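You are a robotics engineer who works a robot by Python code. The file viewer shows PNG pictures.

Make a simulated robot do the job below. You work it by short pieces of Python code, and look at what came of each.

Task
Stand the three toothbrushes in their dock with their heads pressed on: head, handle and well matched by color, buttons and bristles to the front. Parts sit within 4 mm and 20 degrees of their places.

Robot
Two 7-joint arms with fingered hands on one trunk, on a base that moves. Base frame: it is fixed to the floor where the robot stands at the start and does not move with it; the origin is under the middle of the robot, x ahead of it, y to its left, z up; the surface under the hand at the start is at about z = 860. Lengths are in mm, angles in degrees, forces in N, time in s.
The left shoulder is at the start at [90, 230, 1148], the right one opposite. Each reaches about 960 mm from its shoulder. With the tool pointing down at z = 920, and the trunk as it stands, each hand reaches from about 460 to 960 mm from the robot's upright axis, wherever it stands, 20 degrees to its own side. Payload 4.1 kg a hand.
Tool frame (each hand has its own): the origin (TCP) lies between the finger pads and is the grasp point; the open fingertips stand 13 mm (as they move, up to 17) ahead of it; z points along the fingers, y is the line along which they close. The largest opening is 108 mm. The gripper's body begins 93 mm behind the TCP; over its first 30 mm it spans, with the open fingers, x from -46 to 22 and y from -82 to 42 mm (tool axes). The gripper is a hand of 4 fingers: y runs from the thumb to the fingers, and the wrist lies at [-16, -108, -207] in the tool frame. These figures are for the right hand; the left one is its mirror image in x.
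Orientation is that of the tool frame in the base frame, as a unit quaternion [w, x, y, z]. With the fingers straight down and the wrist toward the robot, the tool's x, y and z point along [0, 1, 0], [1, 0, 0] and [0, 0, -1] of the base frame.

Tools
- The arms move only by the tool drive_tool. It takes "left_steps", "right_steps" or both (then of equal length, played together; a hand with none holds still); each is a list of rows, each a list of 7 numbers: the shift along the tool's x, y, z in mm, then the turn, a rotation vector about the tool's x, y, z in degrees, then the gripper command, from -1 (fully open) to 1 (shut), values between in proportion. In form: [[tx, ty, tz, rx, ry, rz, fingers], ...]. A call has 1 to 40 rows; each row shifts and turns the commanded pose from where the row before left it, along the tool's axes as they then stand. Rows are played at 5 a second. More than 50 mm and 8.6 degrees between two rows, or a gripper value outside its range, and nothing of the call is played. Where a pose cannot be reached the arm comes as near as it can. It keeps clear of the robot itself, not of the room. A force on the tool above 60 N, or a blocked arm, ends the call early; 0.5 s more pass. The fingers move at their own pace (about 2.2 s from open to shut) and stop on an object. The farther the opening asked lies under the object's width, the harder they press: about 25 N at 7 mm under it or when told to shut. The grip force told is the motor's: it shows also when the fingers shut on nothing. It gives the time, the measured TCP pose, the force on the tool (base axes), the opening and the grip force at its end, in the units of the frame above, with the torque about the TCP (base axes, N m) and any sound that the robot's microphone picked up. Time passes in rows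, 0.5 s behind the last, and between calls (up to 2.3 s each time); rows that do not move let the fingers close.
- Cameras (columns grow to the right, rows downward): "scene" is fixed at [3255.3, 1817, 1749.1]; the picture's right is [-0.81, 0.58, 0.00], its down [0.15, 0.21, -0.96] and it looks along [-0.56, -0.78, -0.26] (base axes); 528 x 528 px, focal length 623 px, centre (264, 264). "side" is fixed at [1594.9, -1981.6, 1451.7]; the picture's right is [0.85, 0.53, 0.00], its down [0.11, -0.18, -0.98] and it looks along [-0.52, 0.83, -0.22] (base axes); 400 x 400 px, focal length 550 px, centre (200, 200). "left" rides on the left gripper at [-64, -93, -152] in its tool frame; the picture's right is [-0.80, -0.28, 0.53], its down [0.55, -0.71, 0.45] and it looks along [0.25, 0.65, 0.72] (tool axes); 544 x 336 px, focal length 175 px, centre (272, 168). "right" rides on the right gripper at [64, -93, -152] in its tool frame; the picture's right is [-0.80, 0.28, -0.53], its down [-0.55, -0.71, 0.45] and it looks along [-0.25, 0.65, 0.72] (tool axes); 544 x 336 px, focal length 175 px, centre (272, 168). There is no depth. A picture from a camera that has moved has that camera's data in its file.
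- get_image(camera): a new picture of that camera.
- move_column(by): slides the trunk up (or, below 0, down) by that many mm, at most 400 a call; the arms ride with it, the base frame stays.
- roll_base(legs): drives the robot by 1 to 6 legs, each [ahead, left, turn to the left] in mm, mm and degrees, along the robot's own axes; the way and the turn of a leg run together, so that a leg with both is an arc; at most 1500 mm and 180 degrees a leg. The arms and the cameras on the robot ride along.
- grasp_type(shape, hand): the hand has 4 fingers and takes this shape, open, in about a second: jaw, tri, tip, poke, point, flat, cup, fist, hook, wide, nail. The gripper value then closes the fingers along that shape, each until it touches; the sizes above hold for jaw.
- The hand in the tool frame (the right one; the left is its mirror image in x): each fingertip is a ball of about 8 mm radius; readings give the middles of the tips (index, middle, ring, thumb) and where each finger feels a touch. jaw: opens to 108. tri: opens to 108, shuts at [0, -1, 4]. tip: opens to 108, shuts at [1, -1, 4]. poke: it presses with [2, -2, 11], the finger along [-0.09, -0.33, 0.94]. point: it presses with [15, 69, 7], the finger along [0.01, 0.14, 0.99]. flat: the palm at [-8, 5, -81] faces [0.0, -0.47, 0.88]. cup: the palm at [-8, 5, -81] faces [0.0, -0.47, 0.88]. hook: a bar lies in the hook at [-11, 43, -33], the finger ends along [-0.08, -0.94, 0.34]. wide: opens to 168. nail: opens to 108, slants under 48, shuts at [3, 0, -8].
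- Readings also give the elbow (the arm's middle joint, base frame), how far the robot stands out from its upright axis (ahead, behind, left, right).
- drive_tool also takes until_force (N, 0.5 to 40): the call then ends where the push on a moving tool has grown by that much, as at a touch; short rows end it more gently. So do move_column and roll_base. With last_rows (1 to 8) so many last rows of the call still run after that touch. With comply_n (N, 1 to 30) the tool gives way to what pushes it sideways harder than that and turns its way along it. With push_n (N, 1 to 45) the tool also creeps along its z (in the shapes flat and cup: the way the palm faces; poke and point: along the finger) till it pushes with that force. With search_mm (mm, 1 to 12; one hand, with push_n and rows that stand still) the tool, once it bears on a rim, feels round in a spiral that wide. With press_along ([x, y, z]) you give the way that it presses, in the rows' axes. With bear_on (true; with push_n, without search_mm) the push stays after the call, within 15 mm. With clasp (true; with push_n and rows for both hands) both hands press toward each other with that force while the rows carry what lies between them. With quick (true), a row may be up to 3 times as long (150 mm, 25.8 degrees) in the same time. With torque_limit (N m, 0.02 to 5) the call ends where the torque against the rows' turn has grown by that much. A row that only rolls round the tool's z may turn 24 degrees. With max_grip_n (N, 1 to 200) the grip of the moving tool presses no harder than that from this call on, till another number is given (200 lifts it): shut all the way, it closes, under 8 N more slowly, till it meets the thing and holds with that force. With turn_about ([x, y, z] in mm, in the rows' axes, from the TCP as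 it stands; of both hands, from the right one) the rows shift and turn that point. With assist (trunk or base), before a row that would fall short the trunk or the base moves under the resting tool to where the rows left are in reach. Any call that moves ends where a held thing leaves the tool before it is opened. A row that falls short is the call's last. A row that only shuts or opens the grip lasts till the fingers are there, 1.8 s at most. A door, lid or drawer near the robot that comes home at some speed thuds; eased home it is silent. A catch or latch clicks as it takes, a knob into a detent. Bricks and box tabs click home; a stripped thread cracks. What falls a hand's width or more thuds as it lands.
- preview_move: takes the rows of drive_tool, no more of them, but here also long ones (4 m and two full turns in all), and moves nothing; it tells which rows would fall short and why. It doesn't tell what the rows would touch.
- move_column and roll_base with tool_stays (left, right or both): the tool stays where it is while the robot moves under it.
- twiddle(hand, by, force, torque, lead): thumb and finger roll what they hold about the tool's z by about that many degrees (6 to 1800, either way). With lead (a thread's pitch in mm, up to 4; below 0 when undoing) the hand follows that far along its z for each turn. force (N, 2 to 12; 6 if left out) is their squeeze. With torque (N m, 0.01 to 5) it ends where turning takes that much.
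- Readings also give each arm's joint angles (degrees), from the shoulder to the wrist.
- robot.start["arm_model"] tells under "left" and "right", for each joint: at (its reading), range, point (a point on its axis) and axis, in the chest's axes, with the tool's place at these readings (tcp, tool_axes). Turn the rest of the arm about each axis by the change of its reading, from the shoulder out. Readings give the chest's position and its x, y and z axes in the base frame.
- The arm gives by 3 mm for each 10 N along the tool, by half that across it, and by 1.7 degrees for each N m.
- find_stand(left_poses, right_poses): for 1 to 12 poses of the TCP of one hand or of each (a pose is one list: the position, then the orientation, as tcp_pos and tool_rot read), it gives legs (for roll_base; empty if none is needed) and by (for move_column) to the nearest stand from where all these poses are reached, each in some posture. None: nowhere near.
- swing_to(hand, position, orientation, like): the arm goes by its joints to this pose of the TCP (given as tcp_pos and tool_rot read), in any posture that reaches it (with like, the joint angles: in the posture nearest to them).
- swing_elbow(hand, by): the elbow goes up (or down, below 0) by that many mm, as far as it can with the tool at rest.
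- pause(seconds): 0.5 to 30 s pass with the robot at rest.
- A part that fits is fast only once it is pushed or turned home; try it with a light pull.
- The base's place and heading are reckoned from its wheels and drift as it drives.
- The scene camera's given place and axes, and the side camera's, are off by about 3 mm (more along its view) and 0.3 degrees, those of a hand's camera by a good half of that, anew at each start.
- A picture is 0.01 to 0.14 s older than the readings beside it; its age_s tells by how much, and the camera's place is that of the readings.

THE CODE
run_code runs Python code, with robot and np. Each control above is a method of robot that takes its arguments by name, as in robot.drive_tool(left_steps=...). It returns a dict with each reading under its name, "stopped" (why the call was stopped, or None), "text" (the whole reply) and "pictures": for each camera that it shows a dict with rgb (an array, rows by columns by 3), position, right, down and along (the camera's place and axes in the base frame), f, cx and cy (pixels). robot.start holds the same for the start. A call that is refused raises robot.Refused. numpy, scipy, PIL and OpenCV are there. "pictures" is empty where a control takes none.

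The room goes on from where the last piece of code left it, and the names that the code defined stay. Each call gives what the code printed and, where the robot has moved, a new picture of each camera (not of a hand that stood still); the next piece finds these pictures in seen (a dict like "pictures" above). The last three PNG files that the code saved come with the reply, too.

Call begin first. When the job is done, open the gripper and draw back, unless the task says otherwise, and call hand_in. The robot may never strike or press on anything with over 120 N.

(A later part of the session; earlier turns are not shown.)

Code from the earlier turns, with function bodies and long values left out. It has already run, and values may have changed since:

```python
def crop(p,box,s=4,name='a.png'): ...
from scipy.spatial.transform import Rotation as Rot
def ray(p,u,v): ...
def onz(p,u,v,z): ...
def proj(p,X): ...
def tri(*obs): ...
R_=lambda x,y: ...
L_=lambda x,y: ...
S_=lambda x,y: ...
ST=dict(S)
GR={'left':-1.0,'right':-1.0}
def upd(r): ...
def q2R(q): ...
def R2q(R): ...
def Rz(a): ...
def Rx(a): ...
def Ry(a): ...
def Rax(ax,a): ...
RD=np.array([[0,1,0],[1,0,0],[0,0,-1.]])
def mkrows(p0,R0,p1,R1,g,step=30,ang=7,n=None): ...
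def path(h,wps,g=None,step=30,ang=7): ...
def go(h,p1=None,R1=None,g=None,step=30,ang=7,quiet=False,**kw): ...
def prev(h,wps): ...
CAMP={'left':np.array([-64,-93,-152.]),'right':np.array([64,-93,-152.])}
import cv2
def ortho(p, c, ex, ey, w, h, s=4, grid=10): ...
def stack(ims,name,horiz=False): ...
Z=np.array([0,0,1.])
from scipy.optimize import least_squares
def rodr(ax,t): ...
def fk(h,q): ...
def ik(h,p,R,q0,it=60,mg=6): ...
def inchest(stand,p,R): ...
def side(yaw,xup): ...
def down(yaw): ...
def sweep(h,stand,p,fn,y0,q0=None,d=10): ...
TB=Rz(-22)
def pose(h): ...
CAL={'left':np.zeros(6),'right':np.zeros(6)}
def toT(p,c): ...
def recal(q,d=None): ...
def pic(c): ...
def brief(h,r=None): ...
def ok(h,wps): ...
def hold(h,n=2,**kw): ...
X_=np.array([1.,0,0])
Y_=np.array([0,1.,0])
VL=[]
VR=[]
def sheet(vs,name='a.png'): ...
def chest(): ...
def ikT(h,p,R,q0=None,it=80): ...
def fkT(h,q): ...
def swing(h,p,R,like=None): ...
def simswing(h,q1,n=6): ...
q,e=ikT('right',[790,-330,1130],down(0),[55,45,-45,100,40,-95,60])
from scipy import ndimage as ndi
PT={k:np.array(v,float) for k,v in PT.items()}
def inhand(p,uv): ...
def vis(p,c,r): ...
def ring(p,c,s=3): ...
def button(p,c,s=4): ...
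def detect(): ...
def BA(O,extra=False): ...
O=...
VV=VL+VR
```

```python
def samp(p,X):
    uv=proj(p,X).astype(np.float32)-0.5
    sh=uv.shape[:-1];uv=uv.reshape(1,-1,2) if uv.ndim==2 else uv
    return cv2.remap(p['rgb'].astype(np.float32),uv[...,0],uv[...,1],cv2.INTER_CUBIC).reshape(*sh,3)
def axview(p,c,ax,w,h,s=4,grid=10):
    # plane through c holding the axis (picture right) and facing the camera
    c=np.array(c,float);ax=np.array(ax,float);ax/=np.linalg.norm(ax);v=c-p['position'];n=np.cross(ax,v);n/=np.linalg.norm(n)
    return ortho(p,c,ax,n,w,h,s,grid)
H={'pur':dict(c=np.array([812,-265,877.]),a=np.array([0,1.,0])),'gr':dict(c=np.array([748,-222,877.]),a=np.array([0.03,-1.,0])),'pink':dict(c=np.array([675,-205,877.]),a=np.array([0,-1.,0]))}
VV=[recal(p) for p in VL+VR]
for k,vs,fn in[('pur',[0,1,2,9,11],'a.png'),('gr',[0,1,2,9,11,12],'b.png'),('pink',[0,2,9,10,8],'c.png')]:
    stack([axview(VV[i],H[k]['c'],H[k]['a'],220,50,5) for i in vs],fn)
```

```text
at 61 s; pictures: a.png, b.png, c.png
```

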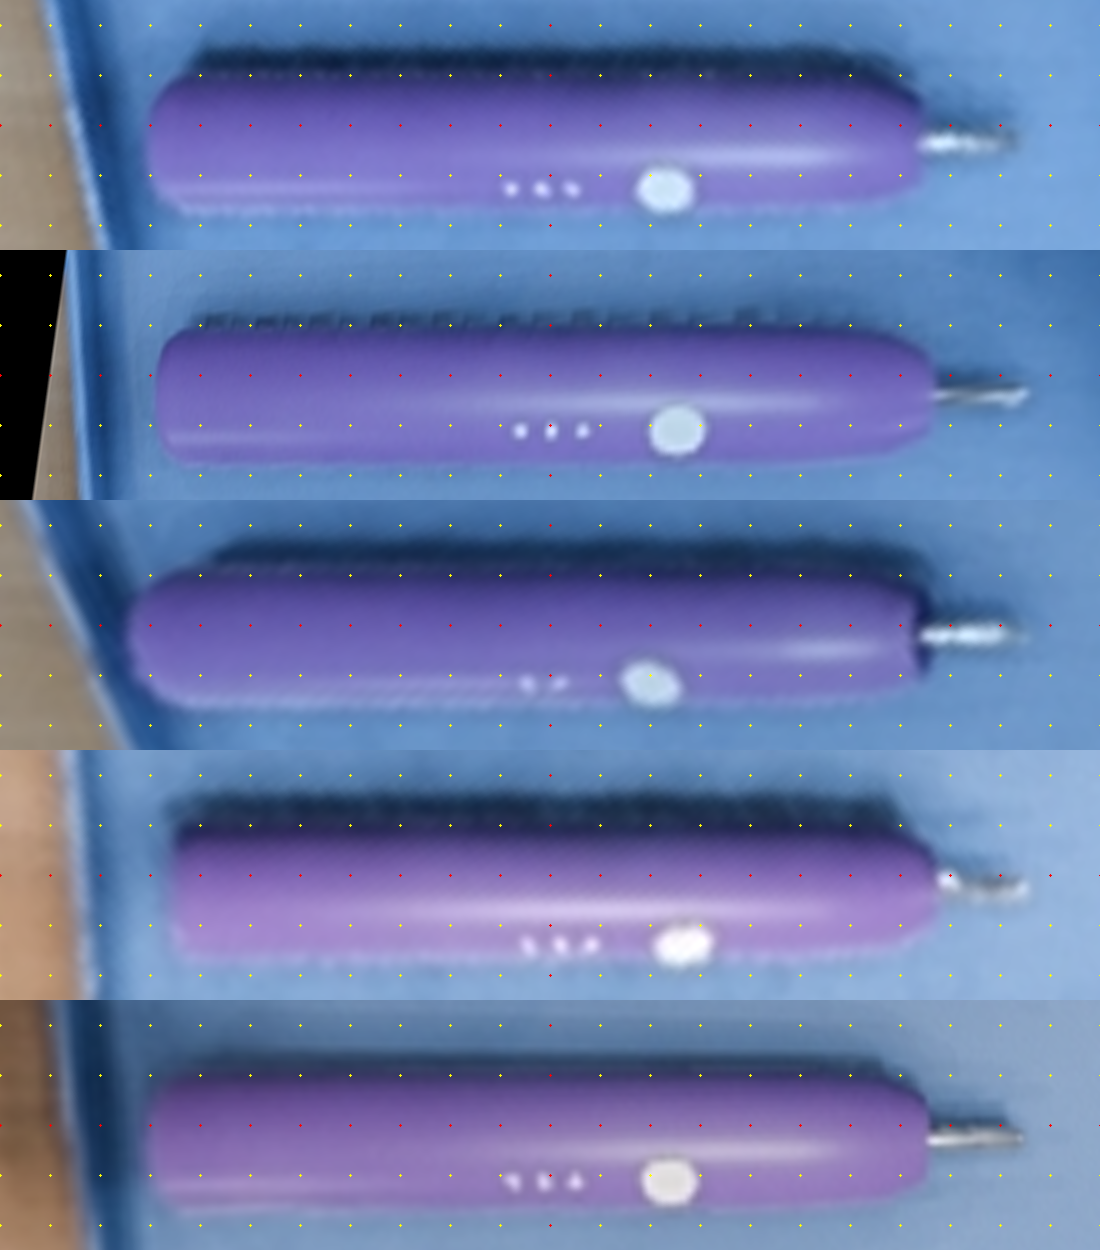

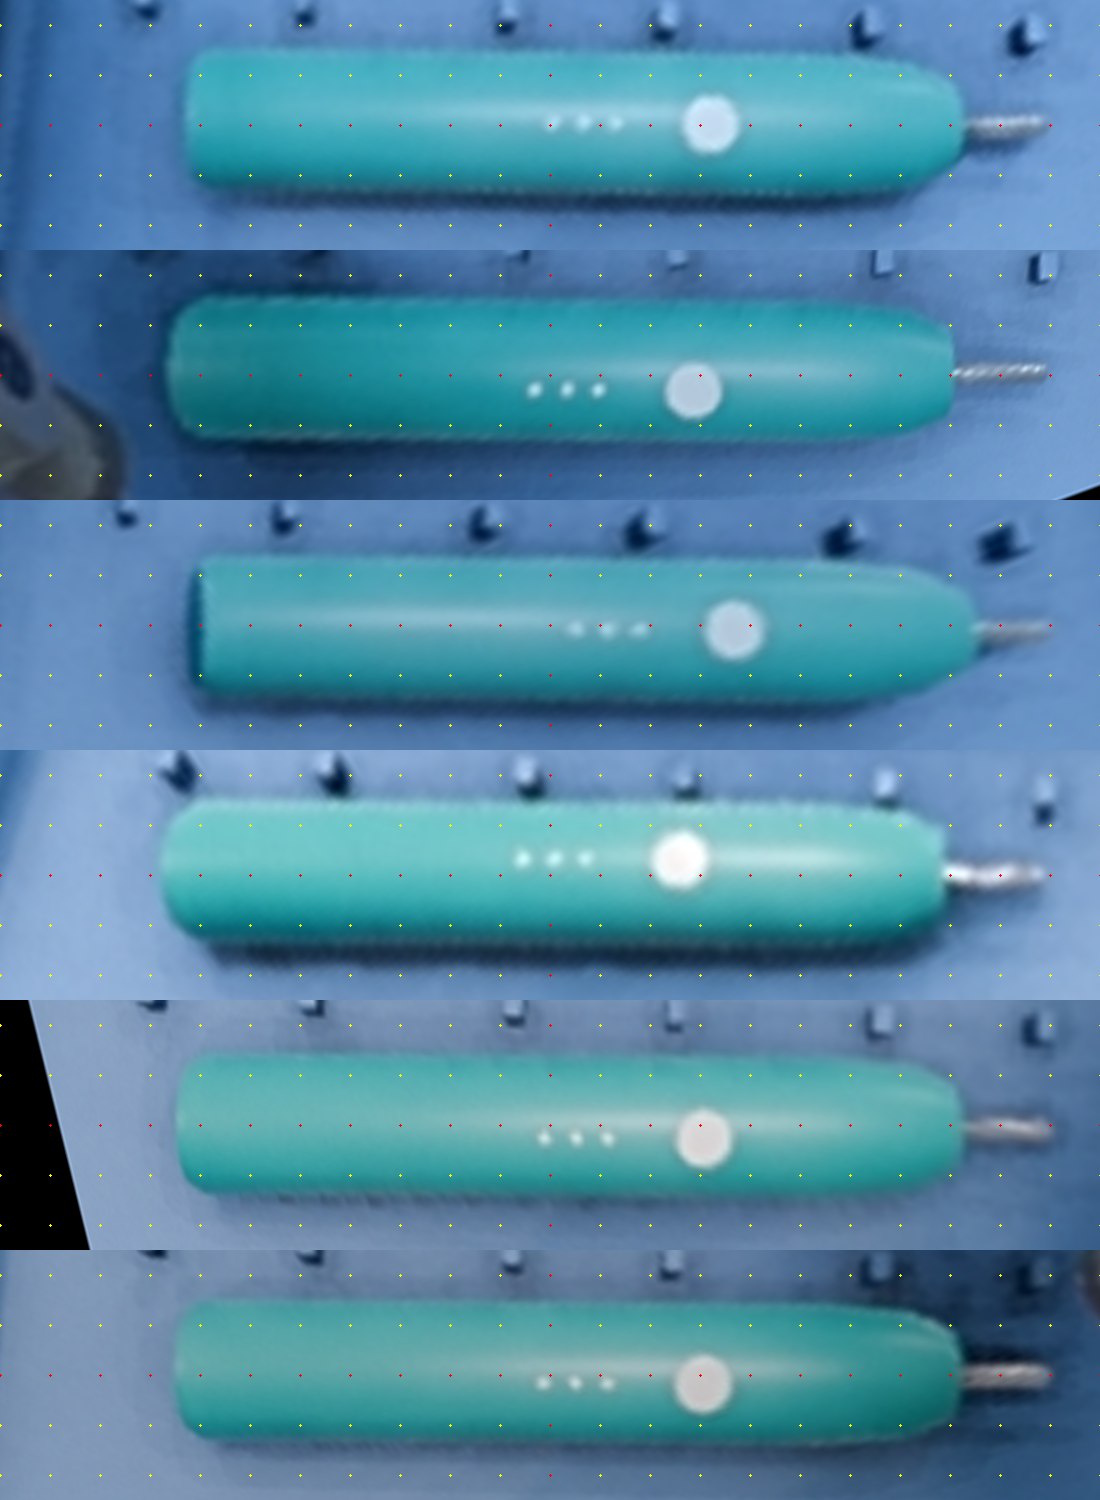

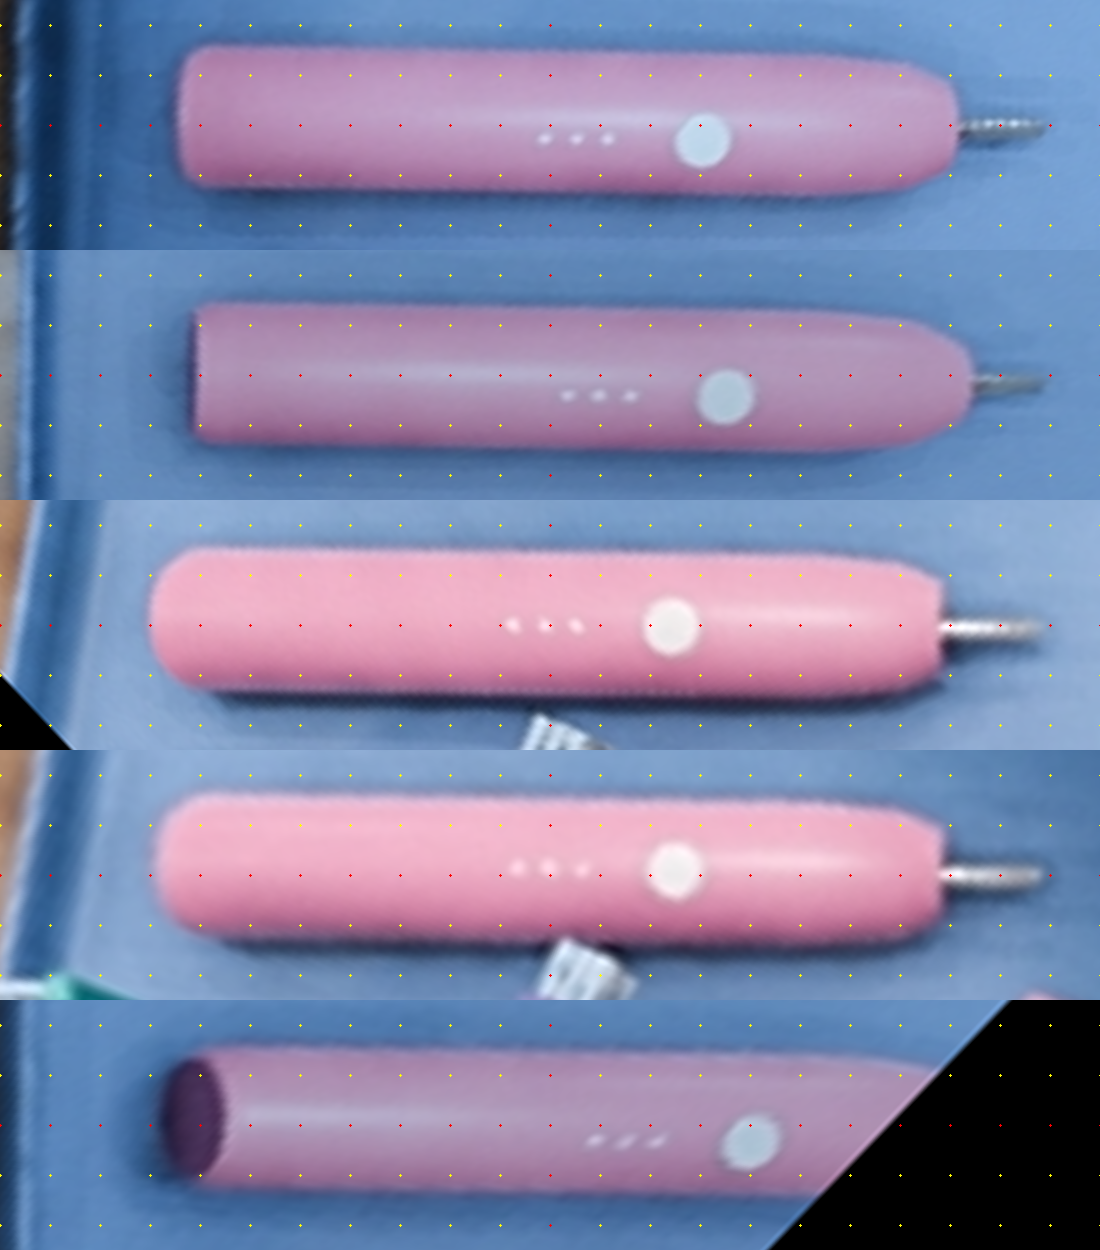

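```python
HD={'gr':np.array([631,-152,864.]),'pur':np.array([630,-227,864.]),'pink':np.array([631,-302,864.])}
def vview(p,c,w,h,s=6,grid=10):
    c=np.array(c,float);v=c-p['position'];v[2]=0;v/=np.linalg.norm(v);ex=np.cross(v,Z)
    return ortho(p,c,ex,Z,w,h,s,grid)
def azel(p,c):
    v=np.array(c)-p['position'];return round(np.degrees(np.arctan2(v[1],v[0]))),round(np.degrees(np.arctan2(-v[2],np.hypot(v[0],v[1])))),round(np.linalg.norm(v))
for k,vs,fn in[('gr',[2,8,9,10,15],'a.png'),('pur',[0,2,9,10,15],'b.png'),('pink',[2,9,10,15],'c.png')]:
    c=HD[k]+[0,0,40];print(k,[azel(VV[i],c) for i in vs])
    stack([vview(VV[i],c,50,130,6) for i in vs],fn,True)
```

```text
gr [(-129, 77, 258), (-101, 56, 441), (80, 60, 310), (74, 62, 309), (-119, 44, 347)]
pur [(-136, 80, 281), (-107, 64, 281), (72, 73, 280), (59, 74, 282), (-112, 37, 399)]
pink [(-101, 52, 320), (10, 84, 268), (-12, 81, 275), (-108, 32, 457)]
at 61 s; pictures: a.png, b.png, c.png
```

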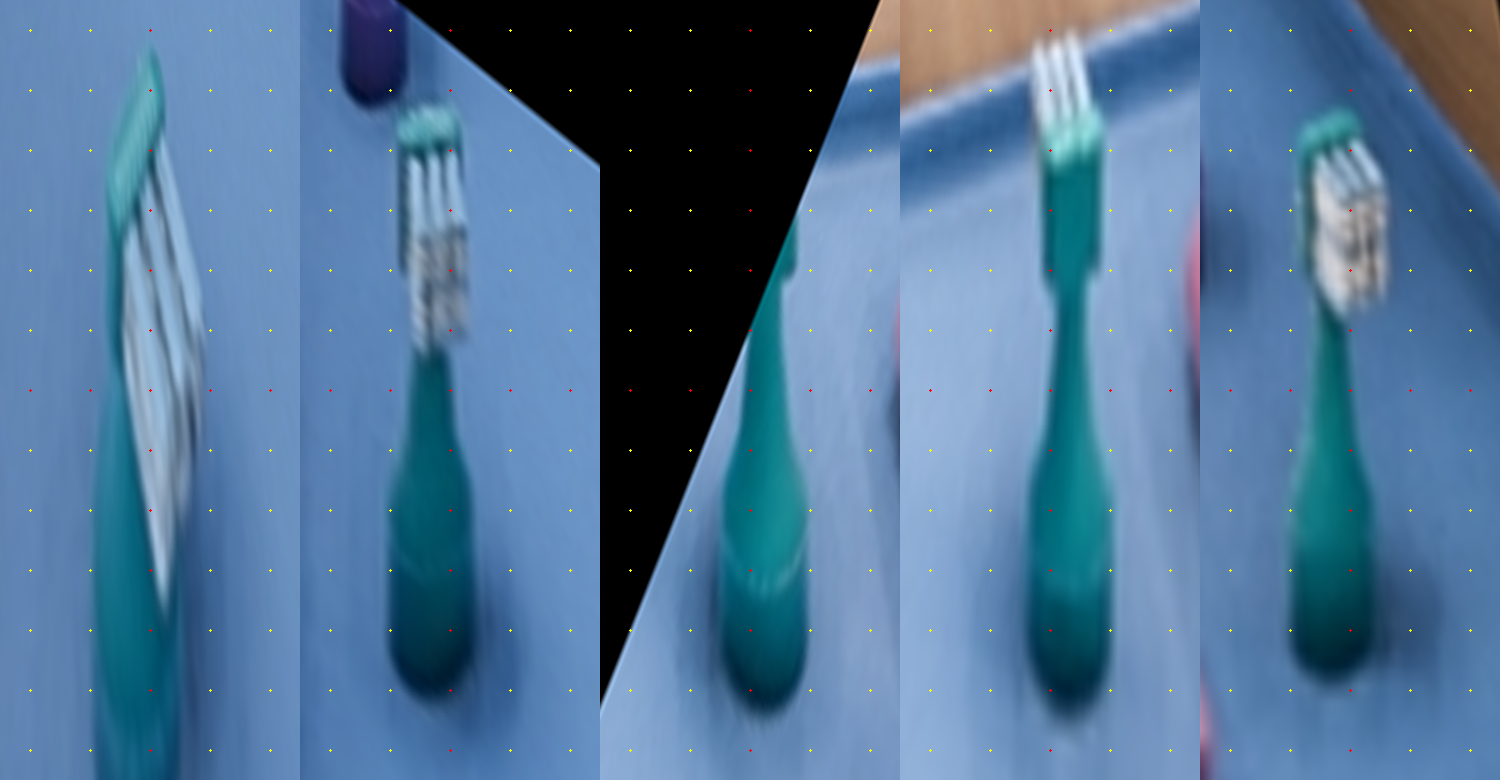

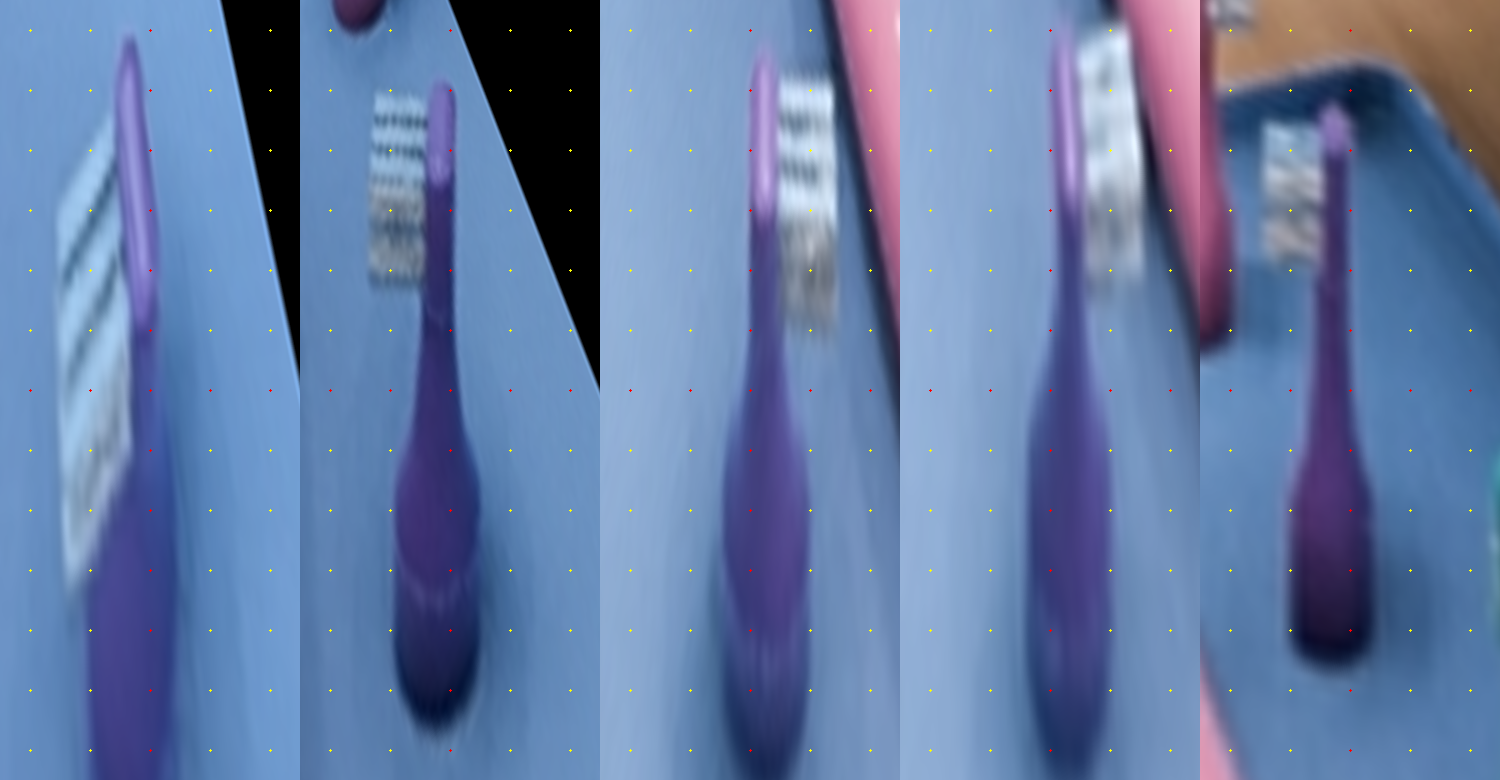

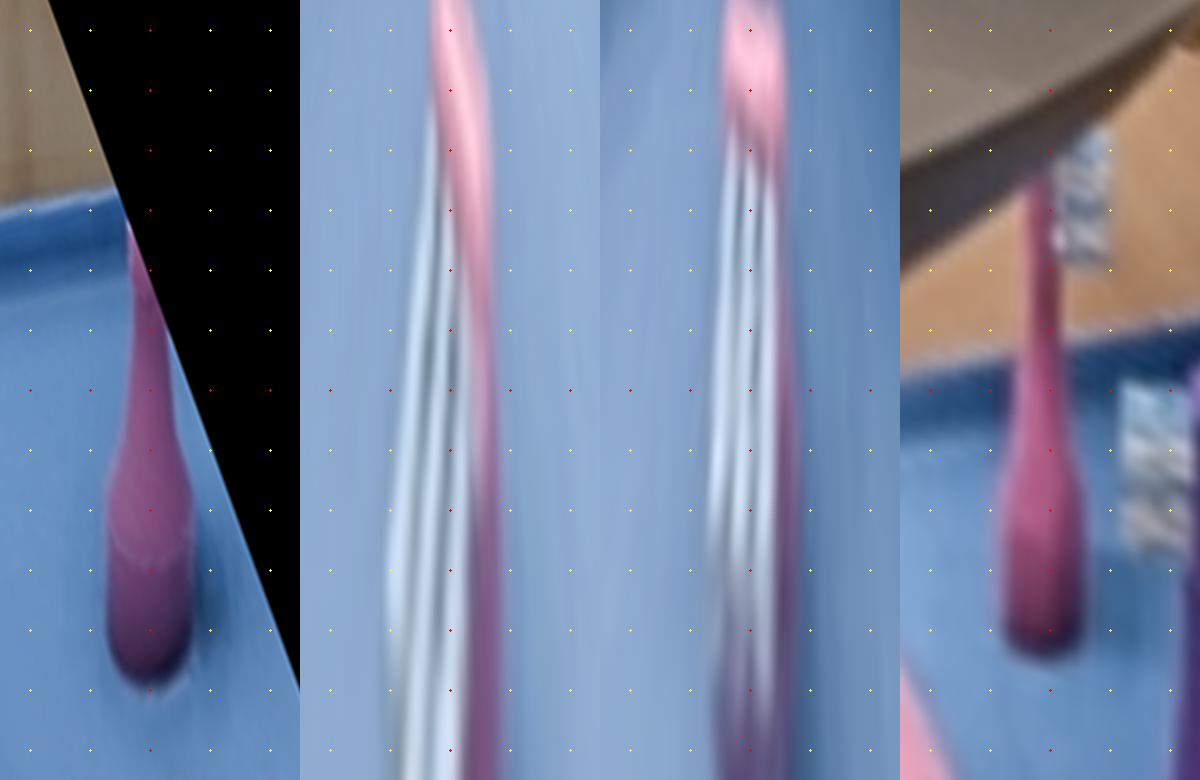

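```python
stack([ortho(VV[i],[810,-230,864],-Y_,X_,240,130,5) for i in(1,11)],'a.png')
stack([ortho(VV[i],[810,-230,874],-Y_,X_,240,130,5) for i in(1,11)],'b.png')
stack([ortho(VV[i],[640,-230,864],-Y_,X_,240,70,5) for i in(0,2,9,10)],'c.png')
```

```text
at 61 s; pictures: a.png, b.png, c.png
```

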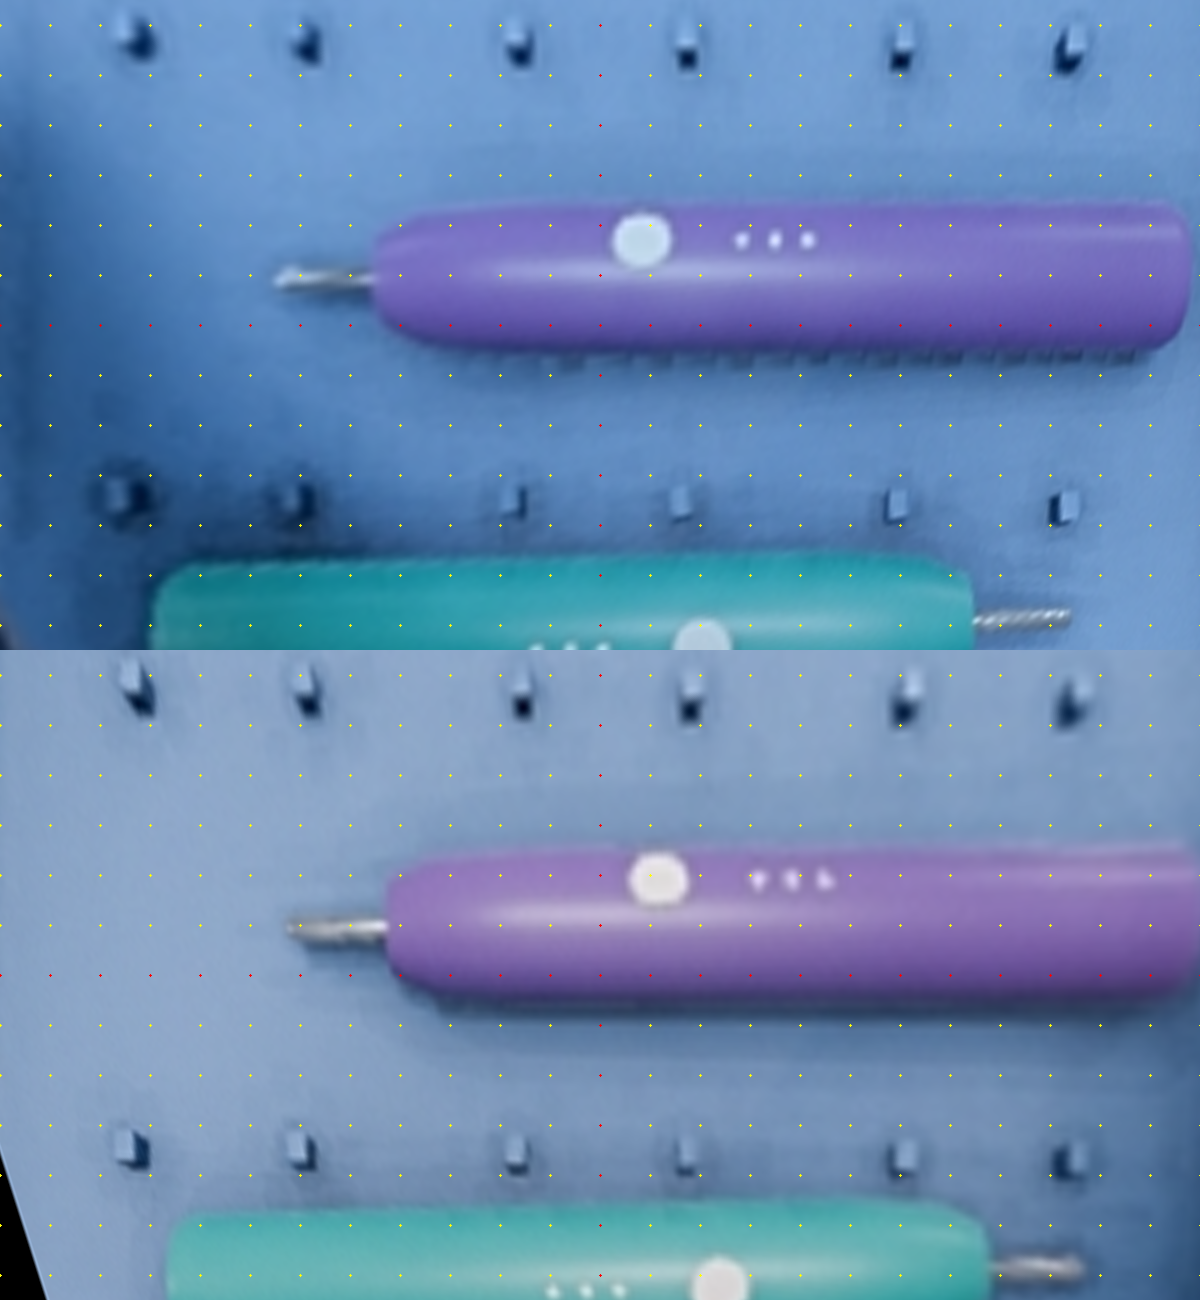

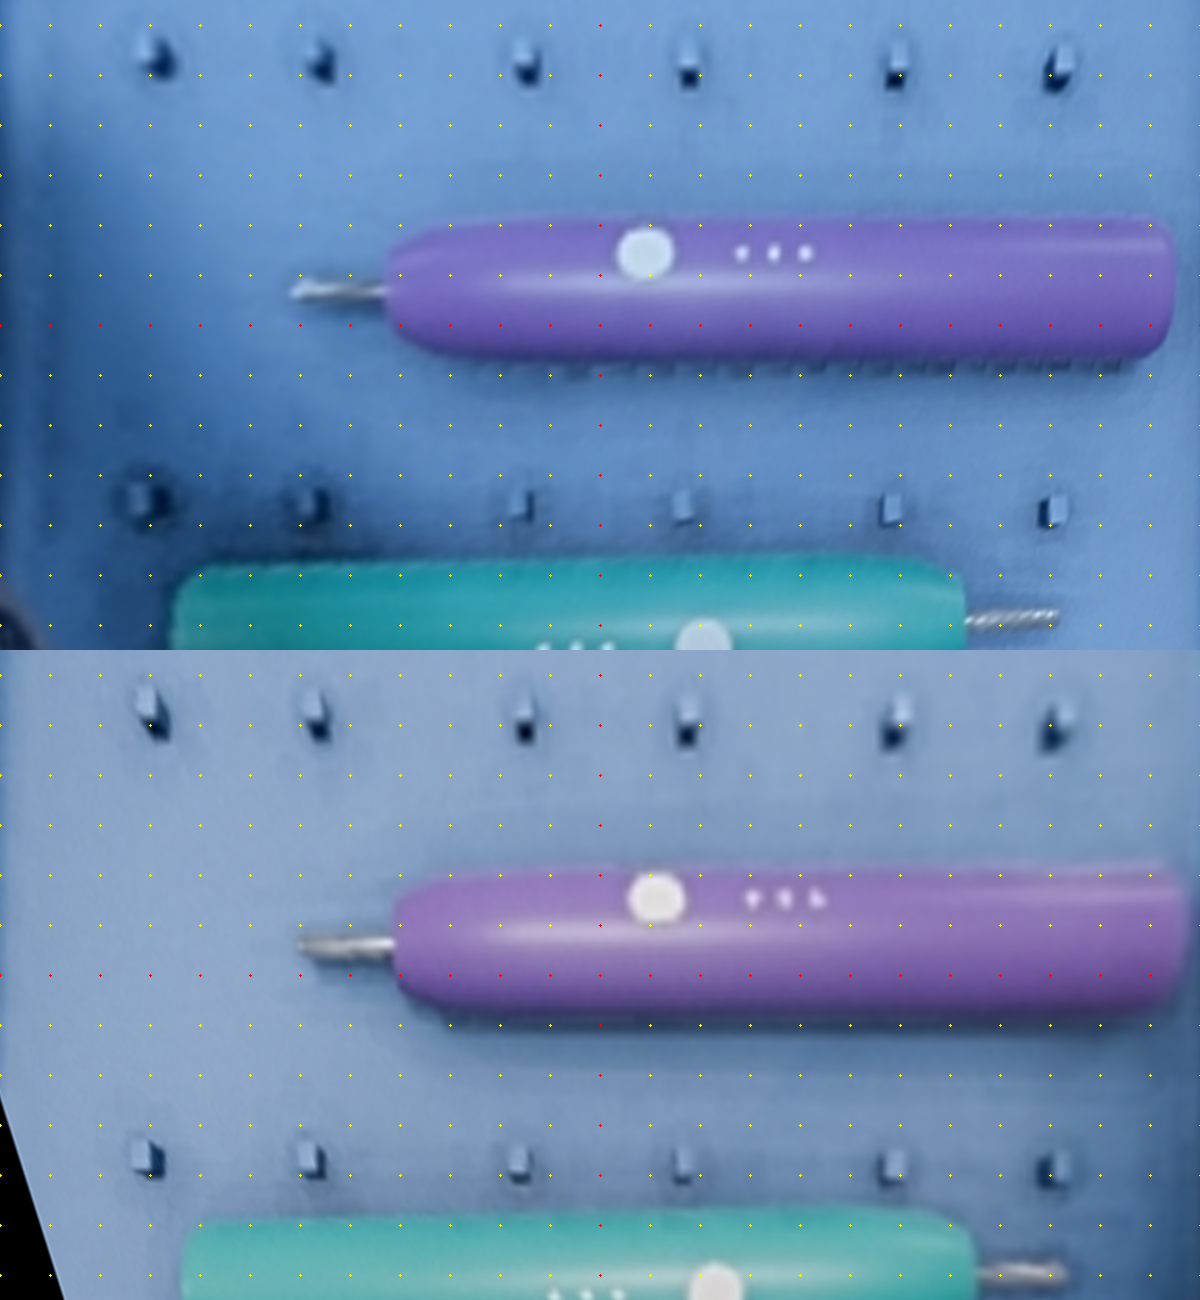

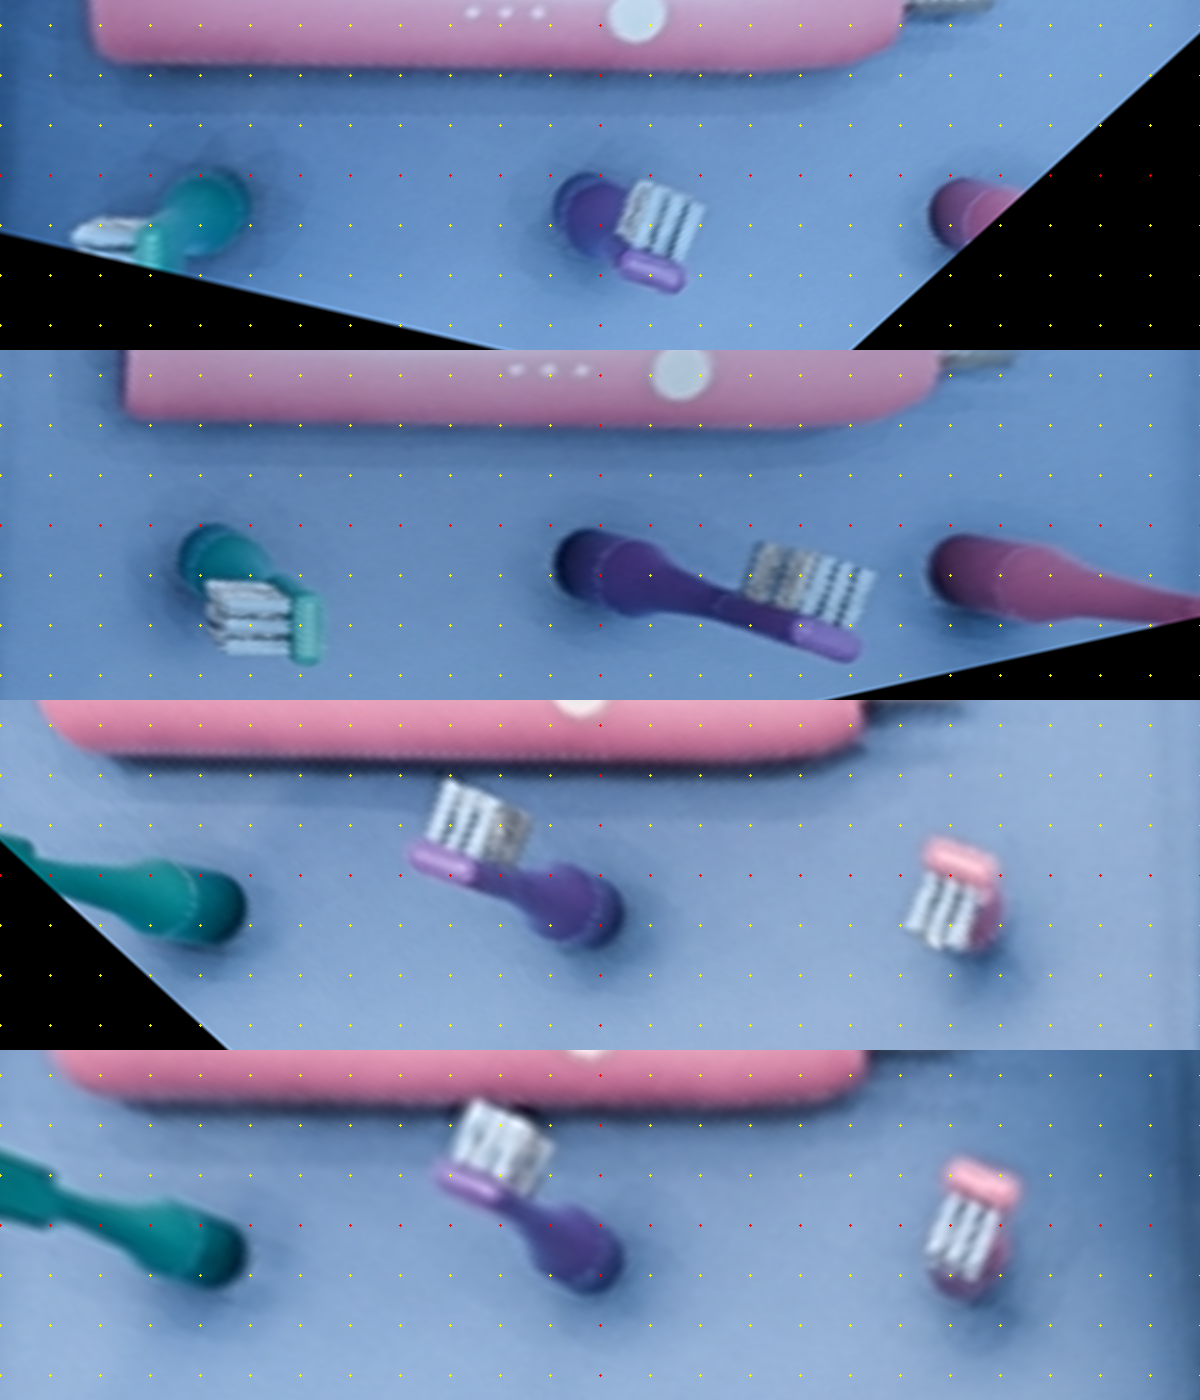

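```python
go('right',[790,-520,1100],down(20))
def grip(h,g,n=1,**kw):
    GR[h]=g;r=upd(robot.drive_tool(**{h+'_steps':[[0,0,0,0,0,0,g]]*n},**kw));return r
def gw(w): return 1-2*w/108
def tips(h): print(ST[h+'_shape'],'g',round(GR[h],2),'w',ST[h+'_gripper_width'],'gf',ST[h+'_finger_force'],ST[h+'_fingertips'])
FV=[]
for sh in('tip','tri','jaw'):
    upd(robot.grasp_type(shape=sh,hand='left'))
    for w in(60,44,28,14):
        grip('left',gw(w),3);tips('left')
        if w in(44,14):FV.append(pic('left'))
sheet(FV[0::2]+FV[1::2])
```

```text
right t 64.5 stop None p [ 790.  -519.8 1098.6] z [-0.003, -0.001, -1.0] y [0.941, 0.338, -0.003] F [-0.4 -0.9  0.5] T [-0.03, -0.01, -0.03] w 107.9 gf 0.0 J [79, 86, -59, 98, 96, -66, 14]
tip g -0.11 w 61.7 gf 0.1 [[0.2, 37.0, 4.7], [10.3, -3.7, -51.1], [27.5, -6.4, -60.0], [4.3, -37.6, 3.2]]
tip g 0.19 w 43.7 gf 0.0 [[-0.1, 29.1, 4.2], [10.3, -3.7, -51.1], [26.5, -8.1, -59.2], [2.2, -29.3, 2.6]]
tip g 0.48 w 27.9 gf 0.0 [[-0.2, 20.9, 3.9], [9.2, -4.1, -51.9], [26.5, -8.5, -60.1], [0.8, -22.0, 3.3]]
tip g 0.74 w 12.3 gf 0.0 [[-1.2, 14.5, 4.2], [9.2, -4.1, -51.9], [26.5, -8.5, -60.1], [0.2, -15.2, 3.8]]
tri g -0.11 w 59.9 gf 0.1 [[-8.4, 38.4, 4.0], [9.8, 36.9, 3.8], [27.6, -7.9, -58.8], [3.8, -38.2, 3.5]]
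tri g 0.19 w 44.5 gf 0.1 [[-8.7, 29.3, 3.8], [9.6, 29.9, 3.6], [27.6, -7.9, -58.8], [2.4, -30.0, 3.4]]
tri g 0.48 w 26.8 gf 0.0 [[-8.5, 20.3, 3.4], [10.6, 21.4, 4.2], [26.6, -8.1, -59.9], [1.3, -21.8, 2.6]]
tri g 0.74 w 15.8 gf 0.0 [[-10.3, 14.7, 3.3], [8.0, 15.1, 4.0], [26.6, -8.1, -59.9], [0.3, -15.1, 2.5]]
jaw g -0.11 w 60.2 gf 0.0 [[-9.2, 37.2, 3.3], [9.4, 37.6, 3.5], [26.2, 37.8, 0.1], [3.8, -38.3, 2.7]]
jaw g 0.19 w 43.0 gf 0.0 [[-9.3, 29.5, 3.4], [10.2, 30.0, 3.4], [27.1, 30.1, 0.7], [3.4, -30.4, 3.3]]
jaw g 0.48 w 30.3 gf 0.0 [[-8.3, 21.4, 4.0], [10.4, 21.1, 4.3], [27.0, 21.9, 0.1], [0.5, -21.7, 2.7]]
jaw g 0.74 w 14.5 gf 0.1 [[-8.8, 14.3, 3.8], [9.8, 15.0, 4.3], [26.9, 15.2, -0.1], [-0.3, -14.8, 3.3]]
at 86 s; pictures: scene, right, left, side, a.png
```

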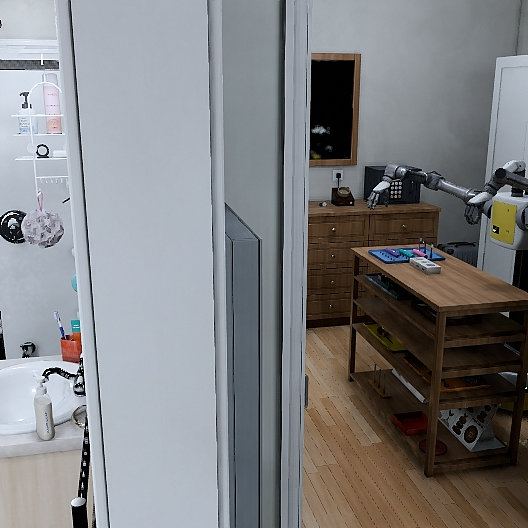

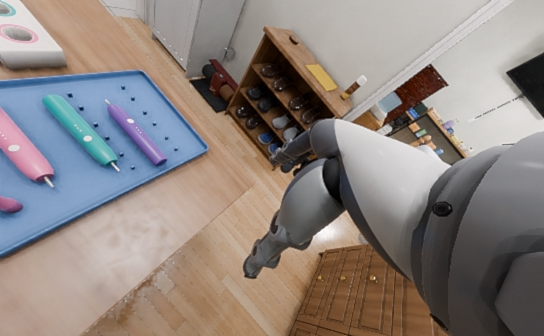

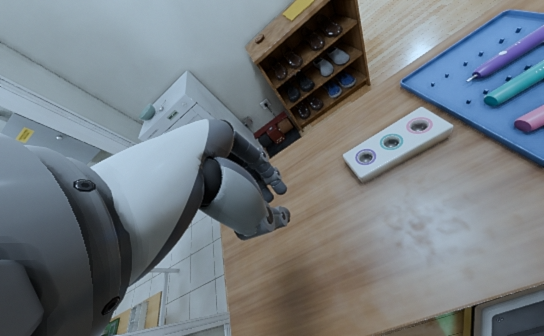

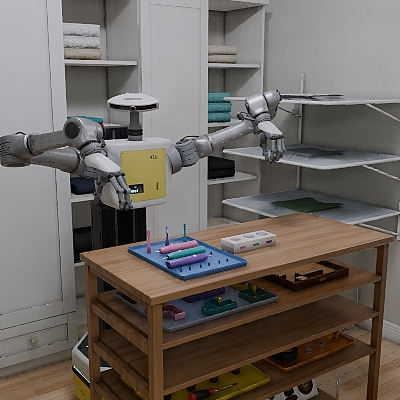

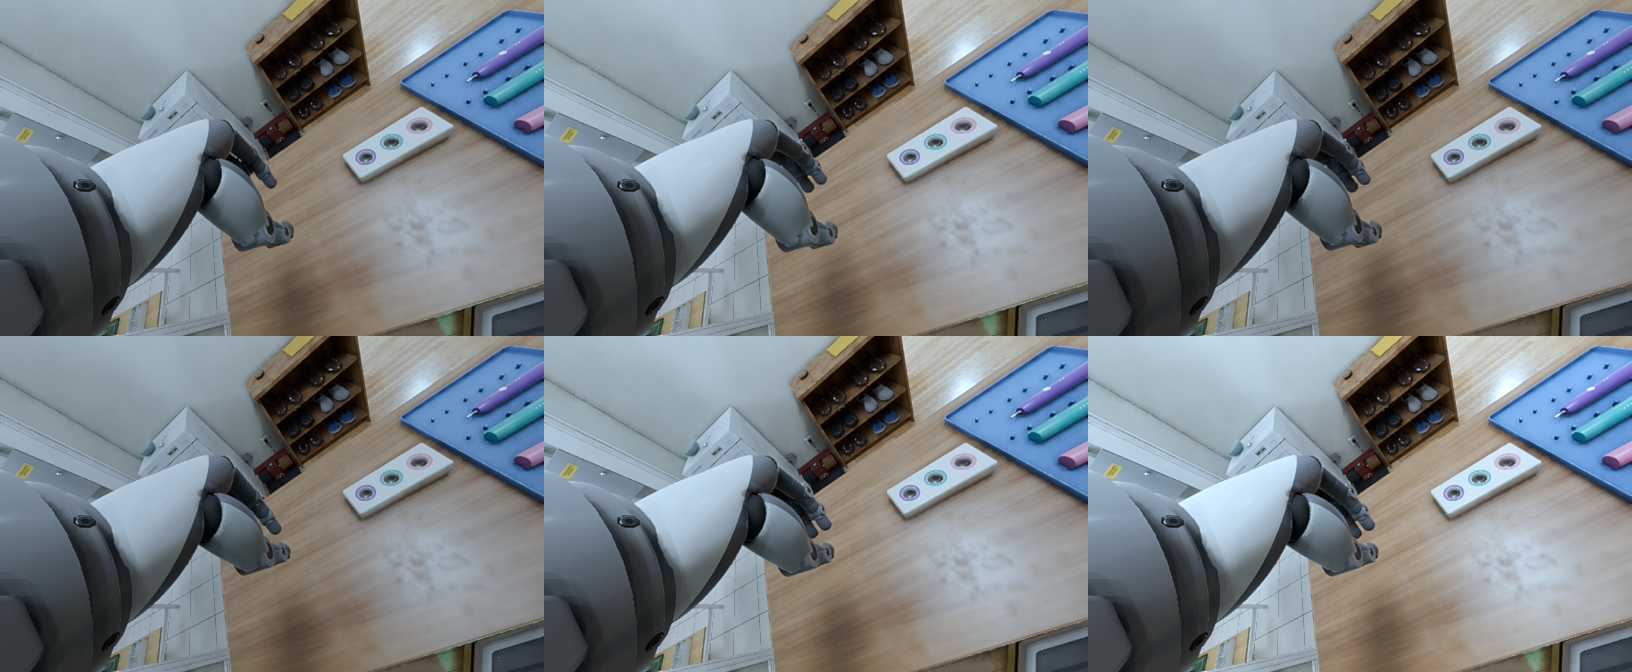

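```python
def obs(h,cam,yaw,pitch,roll=0):
    R=Rz(yaw)@Ry(-pitch)@Rx(roll)@RD
    return np.array(cam,float)-R@CAMP[h],R
grip('left',gw(44),3)
go('left',[675,-180,1080],down(0))
p,R=obs('right',[690,-460,1160],65,30);print(p)
if ok('right',[(p,R)]): go('right',p,R)
hold('right');v=pic('right');pl,Rl=pose('left')
ortho(v,pl+[-30,0,90],X_,Z,300,260,4).save('a.png')
```

```text
left t 91.8 stop None p [ 679.5 -182.3 1075.4] z [-0.002, 0.001, -1.0] y [1.0, 0.003, -0.002] F [-0.5  0.4 -0.4] T [0.01, 0.0, 0.04] w 43.2 gf 0.1 J [109, 32, -72, 93, -105, 90, -95]
[ 814.2 -345.2 1074.9]
right t 94.5 stop None p [ 810.3 -343.3 1075.4] z [0.214, 0.456, -0.864] y [0.361, 0.785, 0.504] F [-0.7 -0.1  0.6] T [-0.05, 0.04, 0.0] w 107.9 gf 0.1 J [63, 74, -40, 95, 129, -50, -39]
at 96 s; pictures: scene, right, left, side, a.png
```

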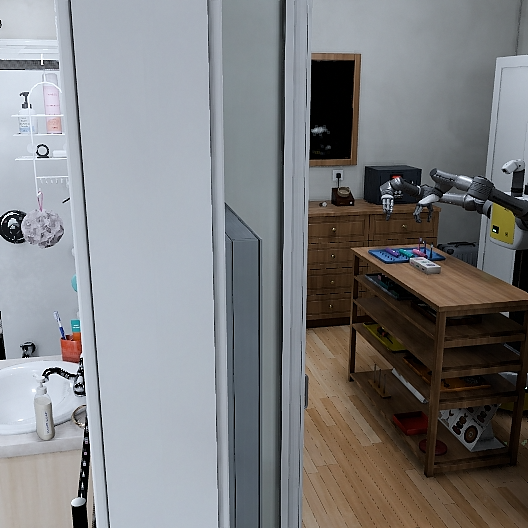

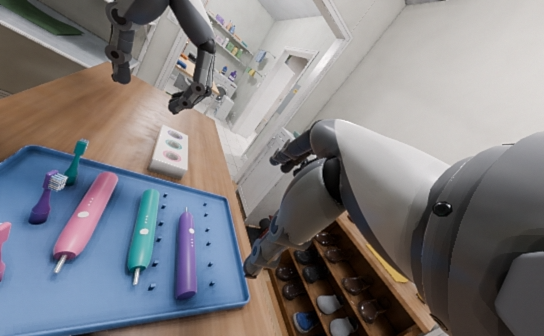

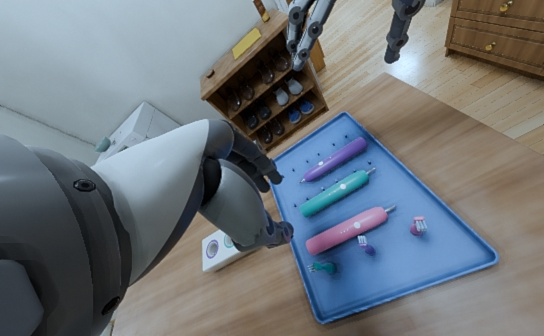

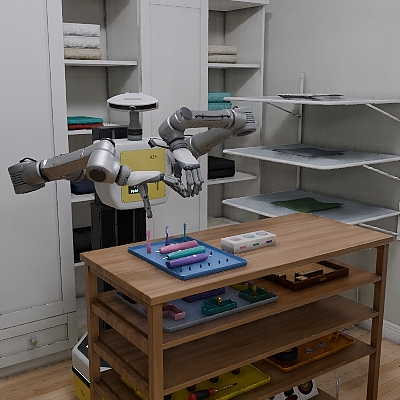

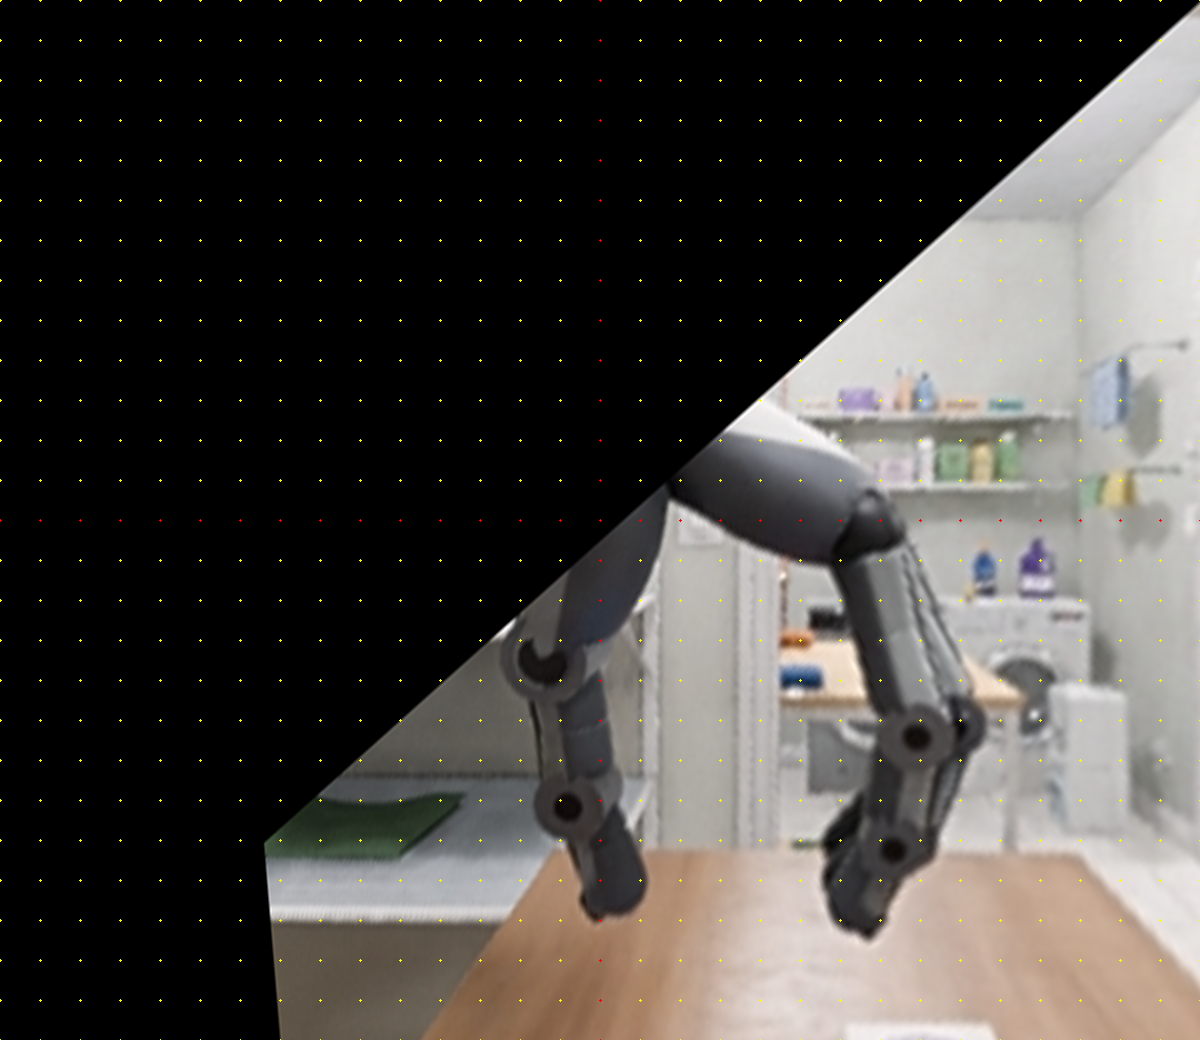

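```python
def err(h,p1,R1):
    p,R=pose(h);return np.array(p1)-p,np.degrees(Rot.from_matrix(R1@R.T).as_rotvec())
def goto(h,p1,R1=None,step=25,ang=7,tol=0.4,n=3,check=True,**kw):
    hold(h,1)
    R1=pose(h)[1] if R1 is None else R1;p1=np.array(p1,float)
    if check and not ok(h,[(p1,R1)]): raise RuntimeError('not in reach')
    rows=path(h,[(p1,R1)],None,step,ang)+[[0,0,0,0,0,0,GR[h]]]*2
    while rows:
        r=upd(robot.drive_tool(**{h+'_steps':rows[:40]},**kw));rows=rows[40:]
        if r['stopped']: brief(h,r);raise RuntimeError('stopped: '+str(r['stopped']))
    for i in range(n):
        e,a=err(h,p1,R1)
        if np.linalg.norm(e)<tol and np.linalg.norm(a)<0.25:break
        if np.linalg.norm(e)>8: print('large error',e);break
        r=upd(robot.drive_tool(**{h+'_steps':path(h,[(p1,R1)])+[[0,0,0,0,0,0,GR[h]]]*2},**kw))
        if r['stopped']: brief(h,r);raise RuntimeError('stopped: '+str(r['stopped']))
    brief(h,r);return r
p,R=obs('right',[690,-520,1050],65,35);goto('right',p,R,n=0)
grip('left',gw(42),2)
Rp=down(-1.0)
goto('left',[675.7,-198,975],Rp)
v=pic('right');vl=pic('left')
crop(v,(0,0,280,230),4,'a.png');crop(vl,(200,100,480,336),4,'b.png')
```

```text
right t 97.5 stop None p [ 818.5 -401.1  978.1] z [0.236, 0.523, -0.819] y [0.346, 0.743, 0.574] F [-0.4  0.5  0.1] T [-0.02, -0.04, 0.0] w 107.9 gf 0.0 J [50, 71, -35, 86, 138, -53, -59]
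    left_mean force [-0.21, -0.29, 0.0]
    right_mean force [0.48, 0.14, -0.25]
left t 103.2 stop None p [ 675.2 -197.7  975.5] z [-0.002, 0.001, -1.0] y [1.0, -0.017, -0.002] F [-0.   0.1  0.5] T [0.04, -0.02, -0.01] w 42.1 gf 0.1 J [104, 28, -79, 96, -112, 85, -88]
    left_mean force [0.29, 0.07, 0.03]
    right_mean force [0.04, -0.07, -0.11]
at 103 s; pictures: scene, right, left, side, a.png, b.png
```

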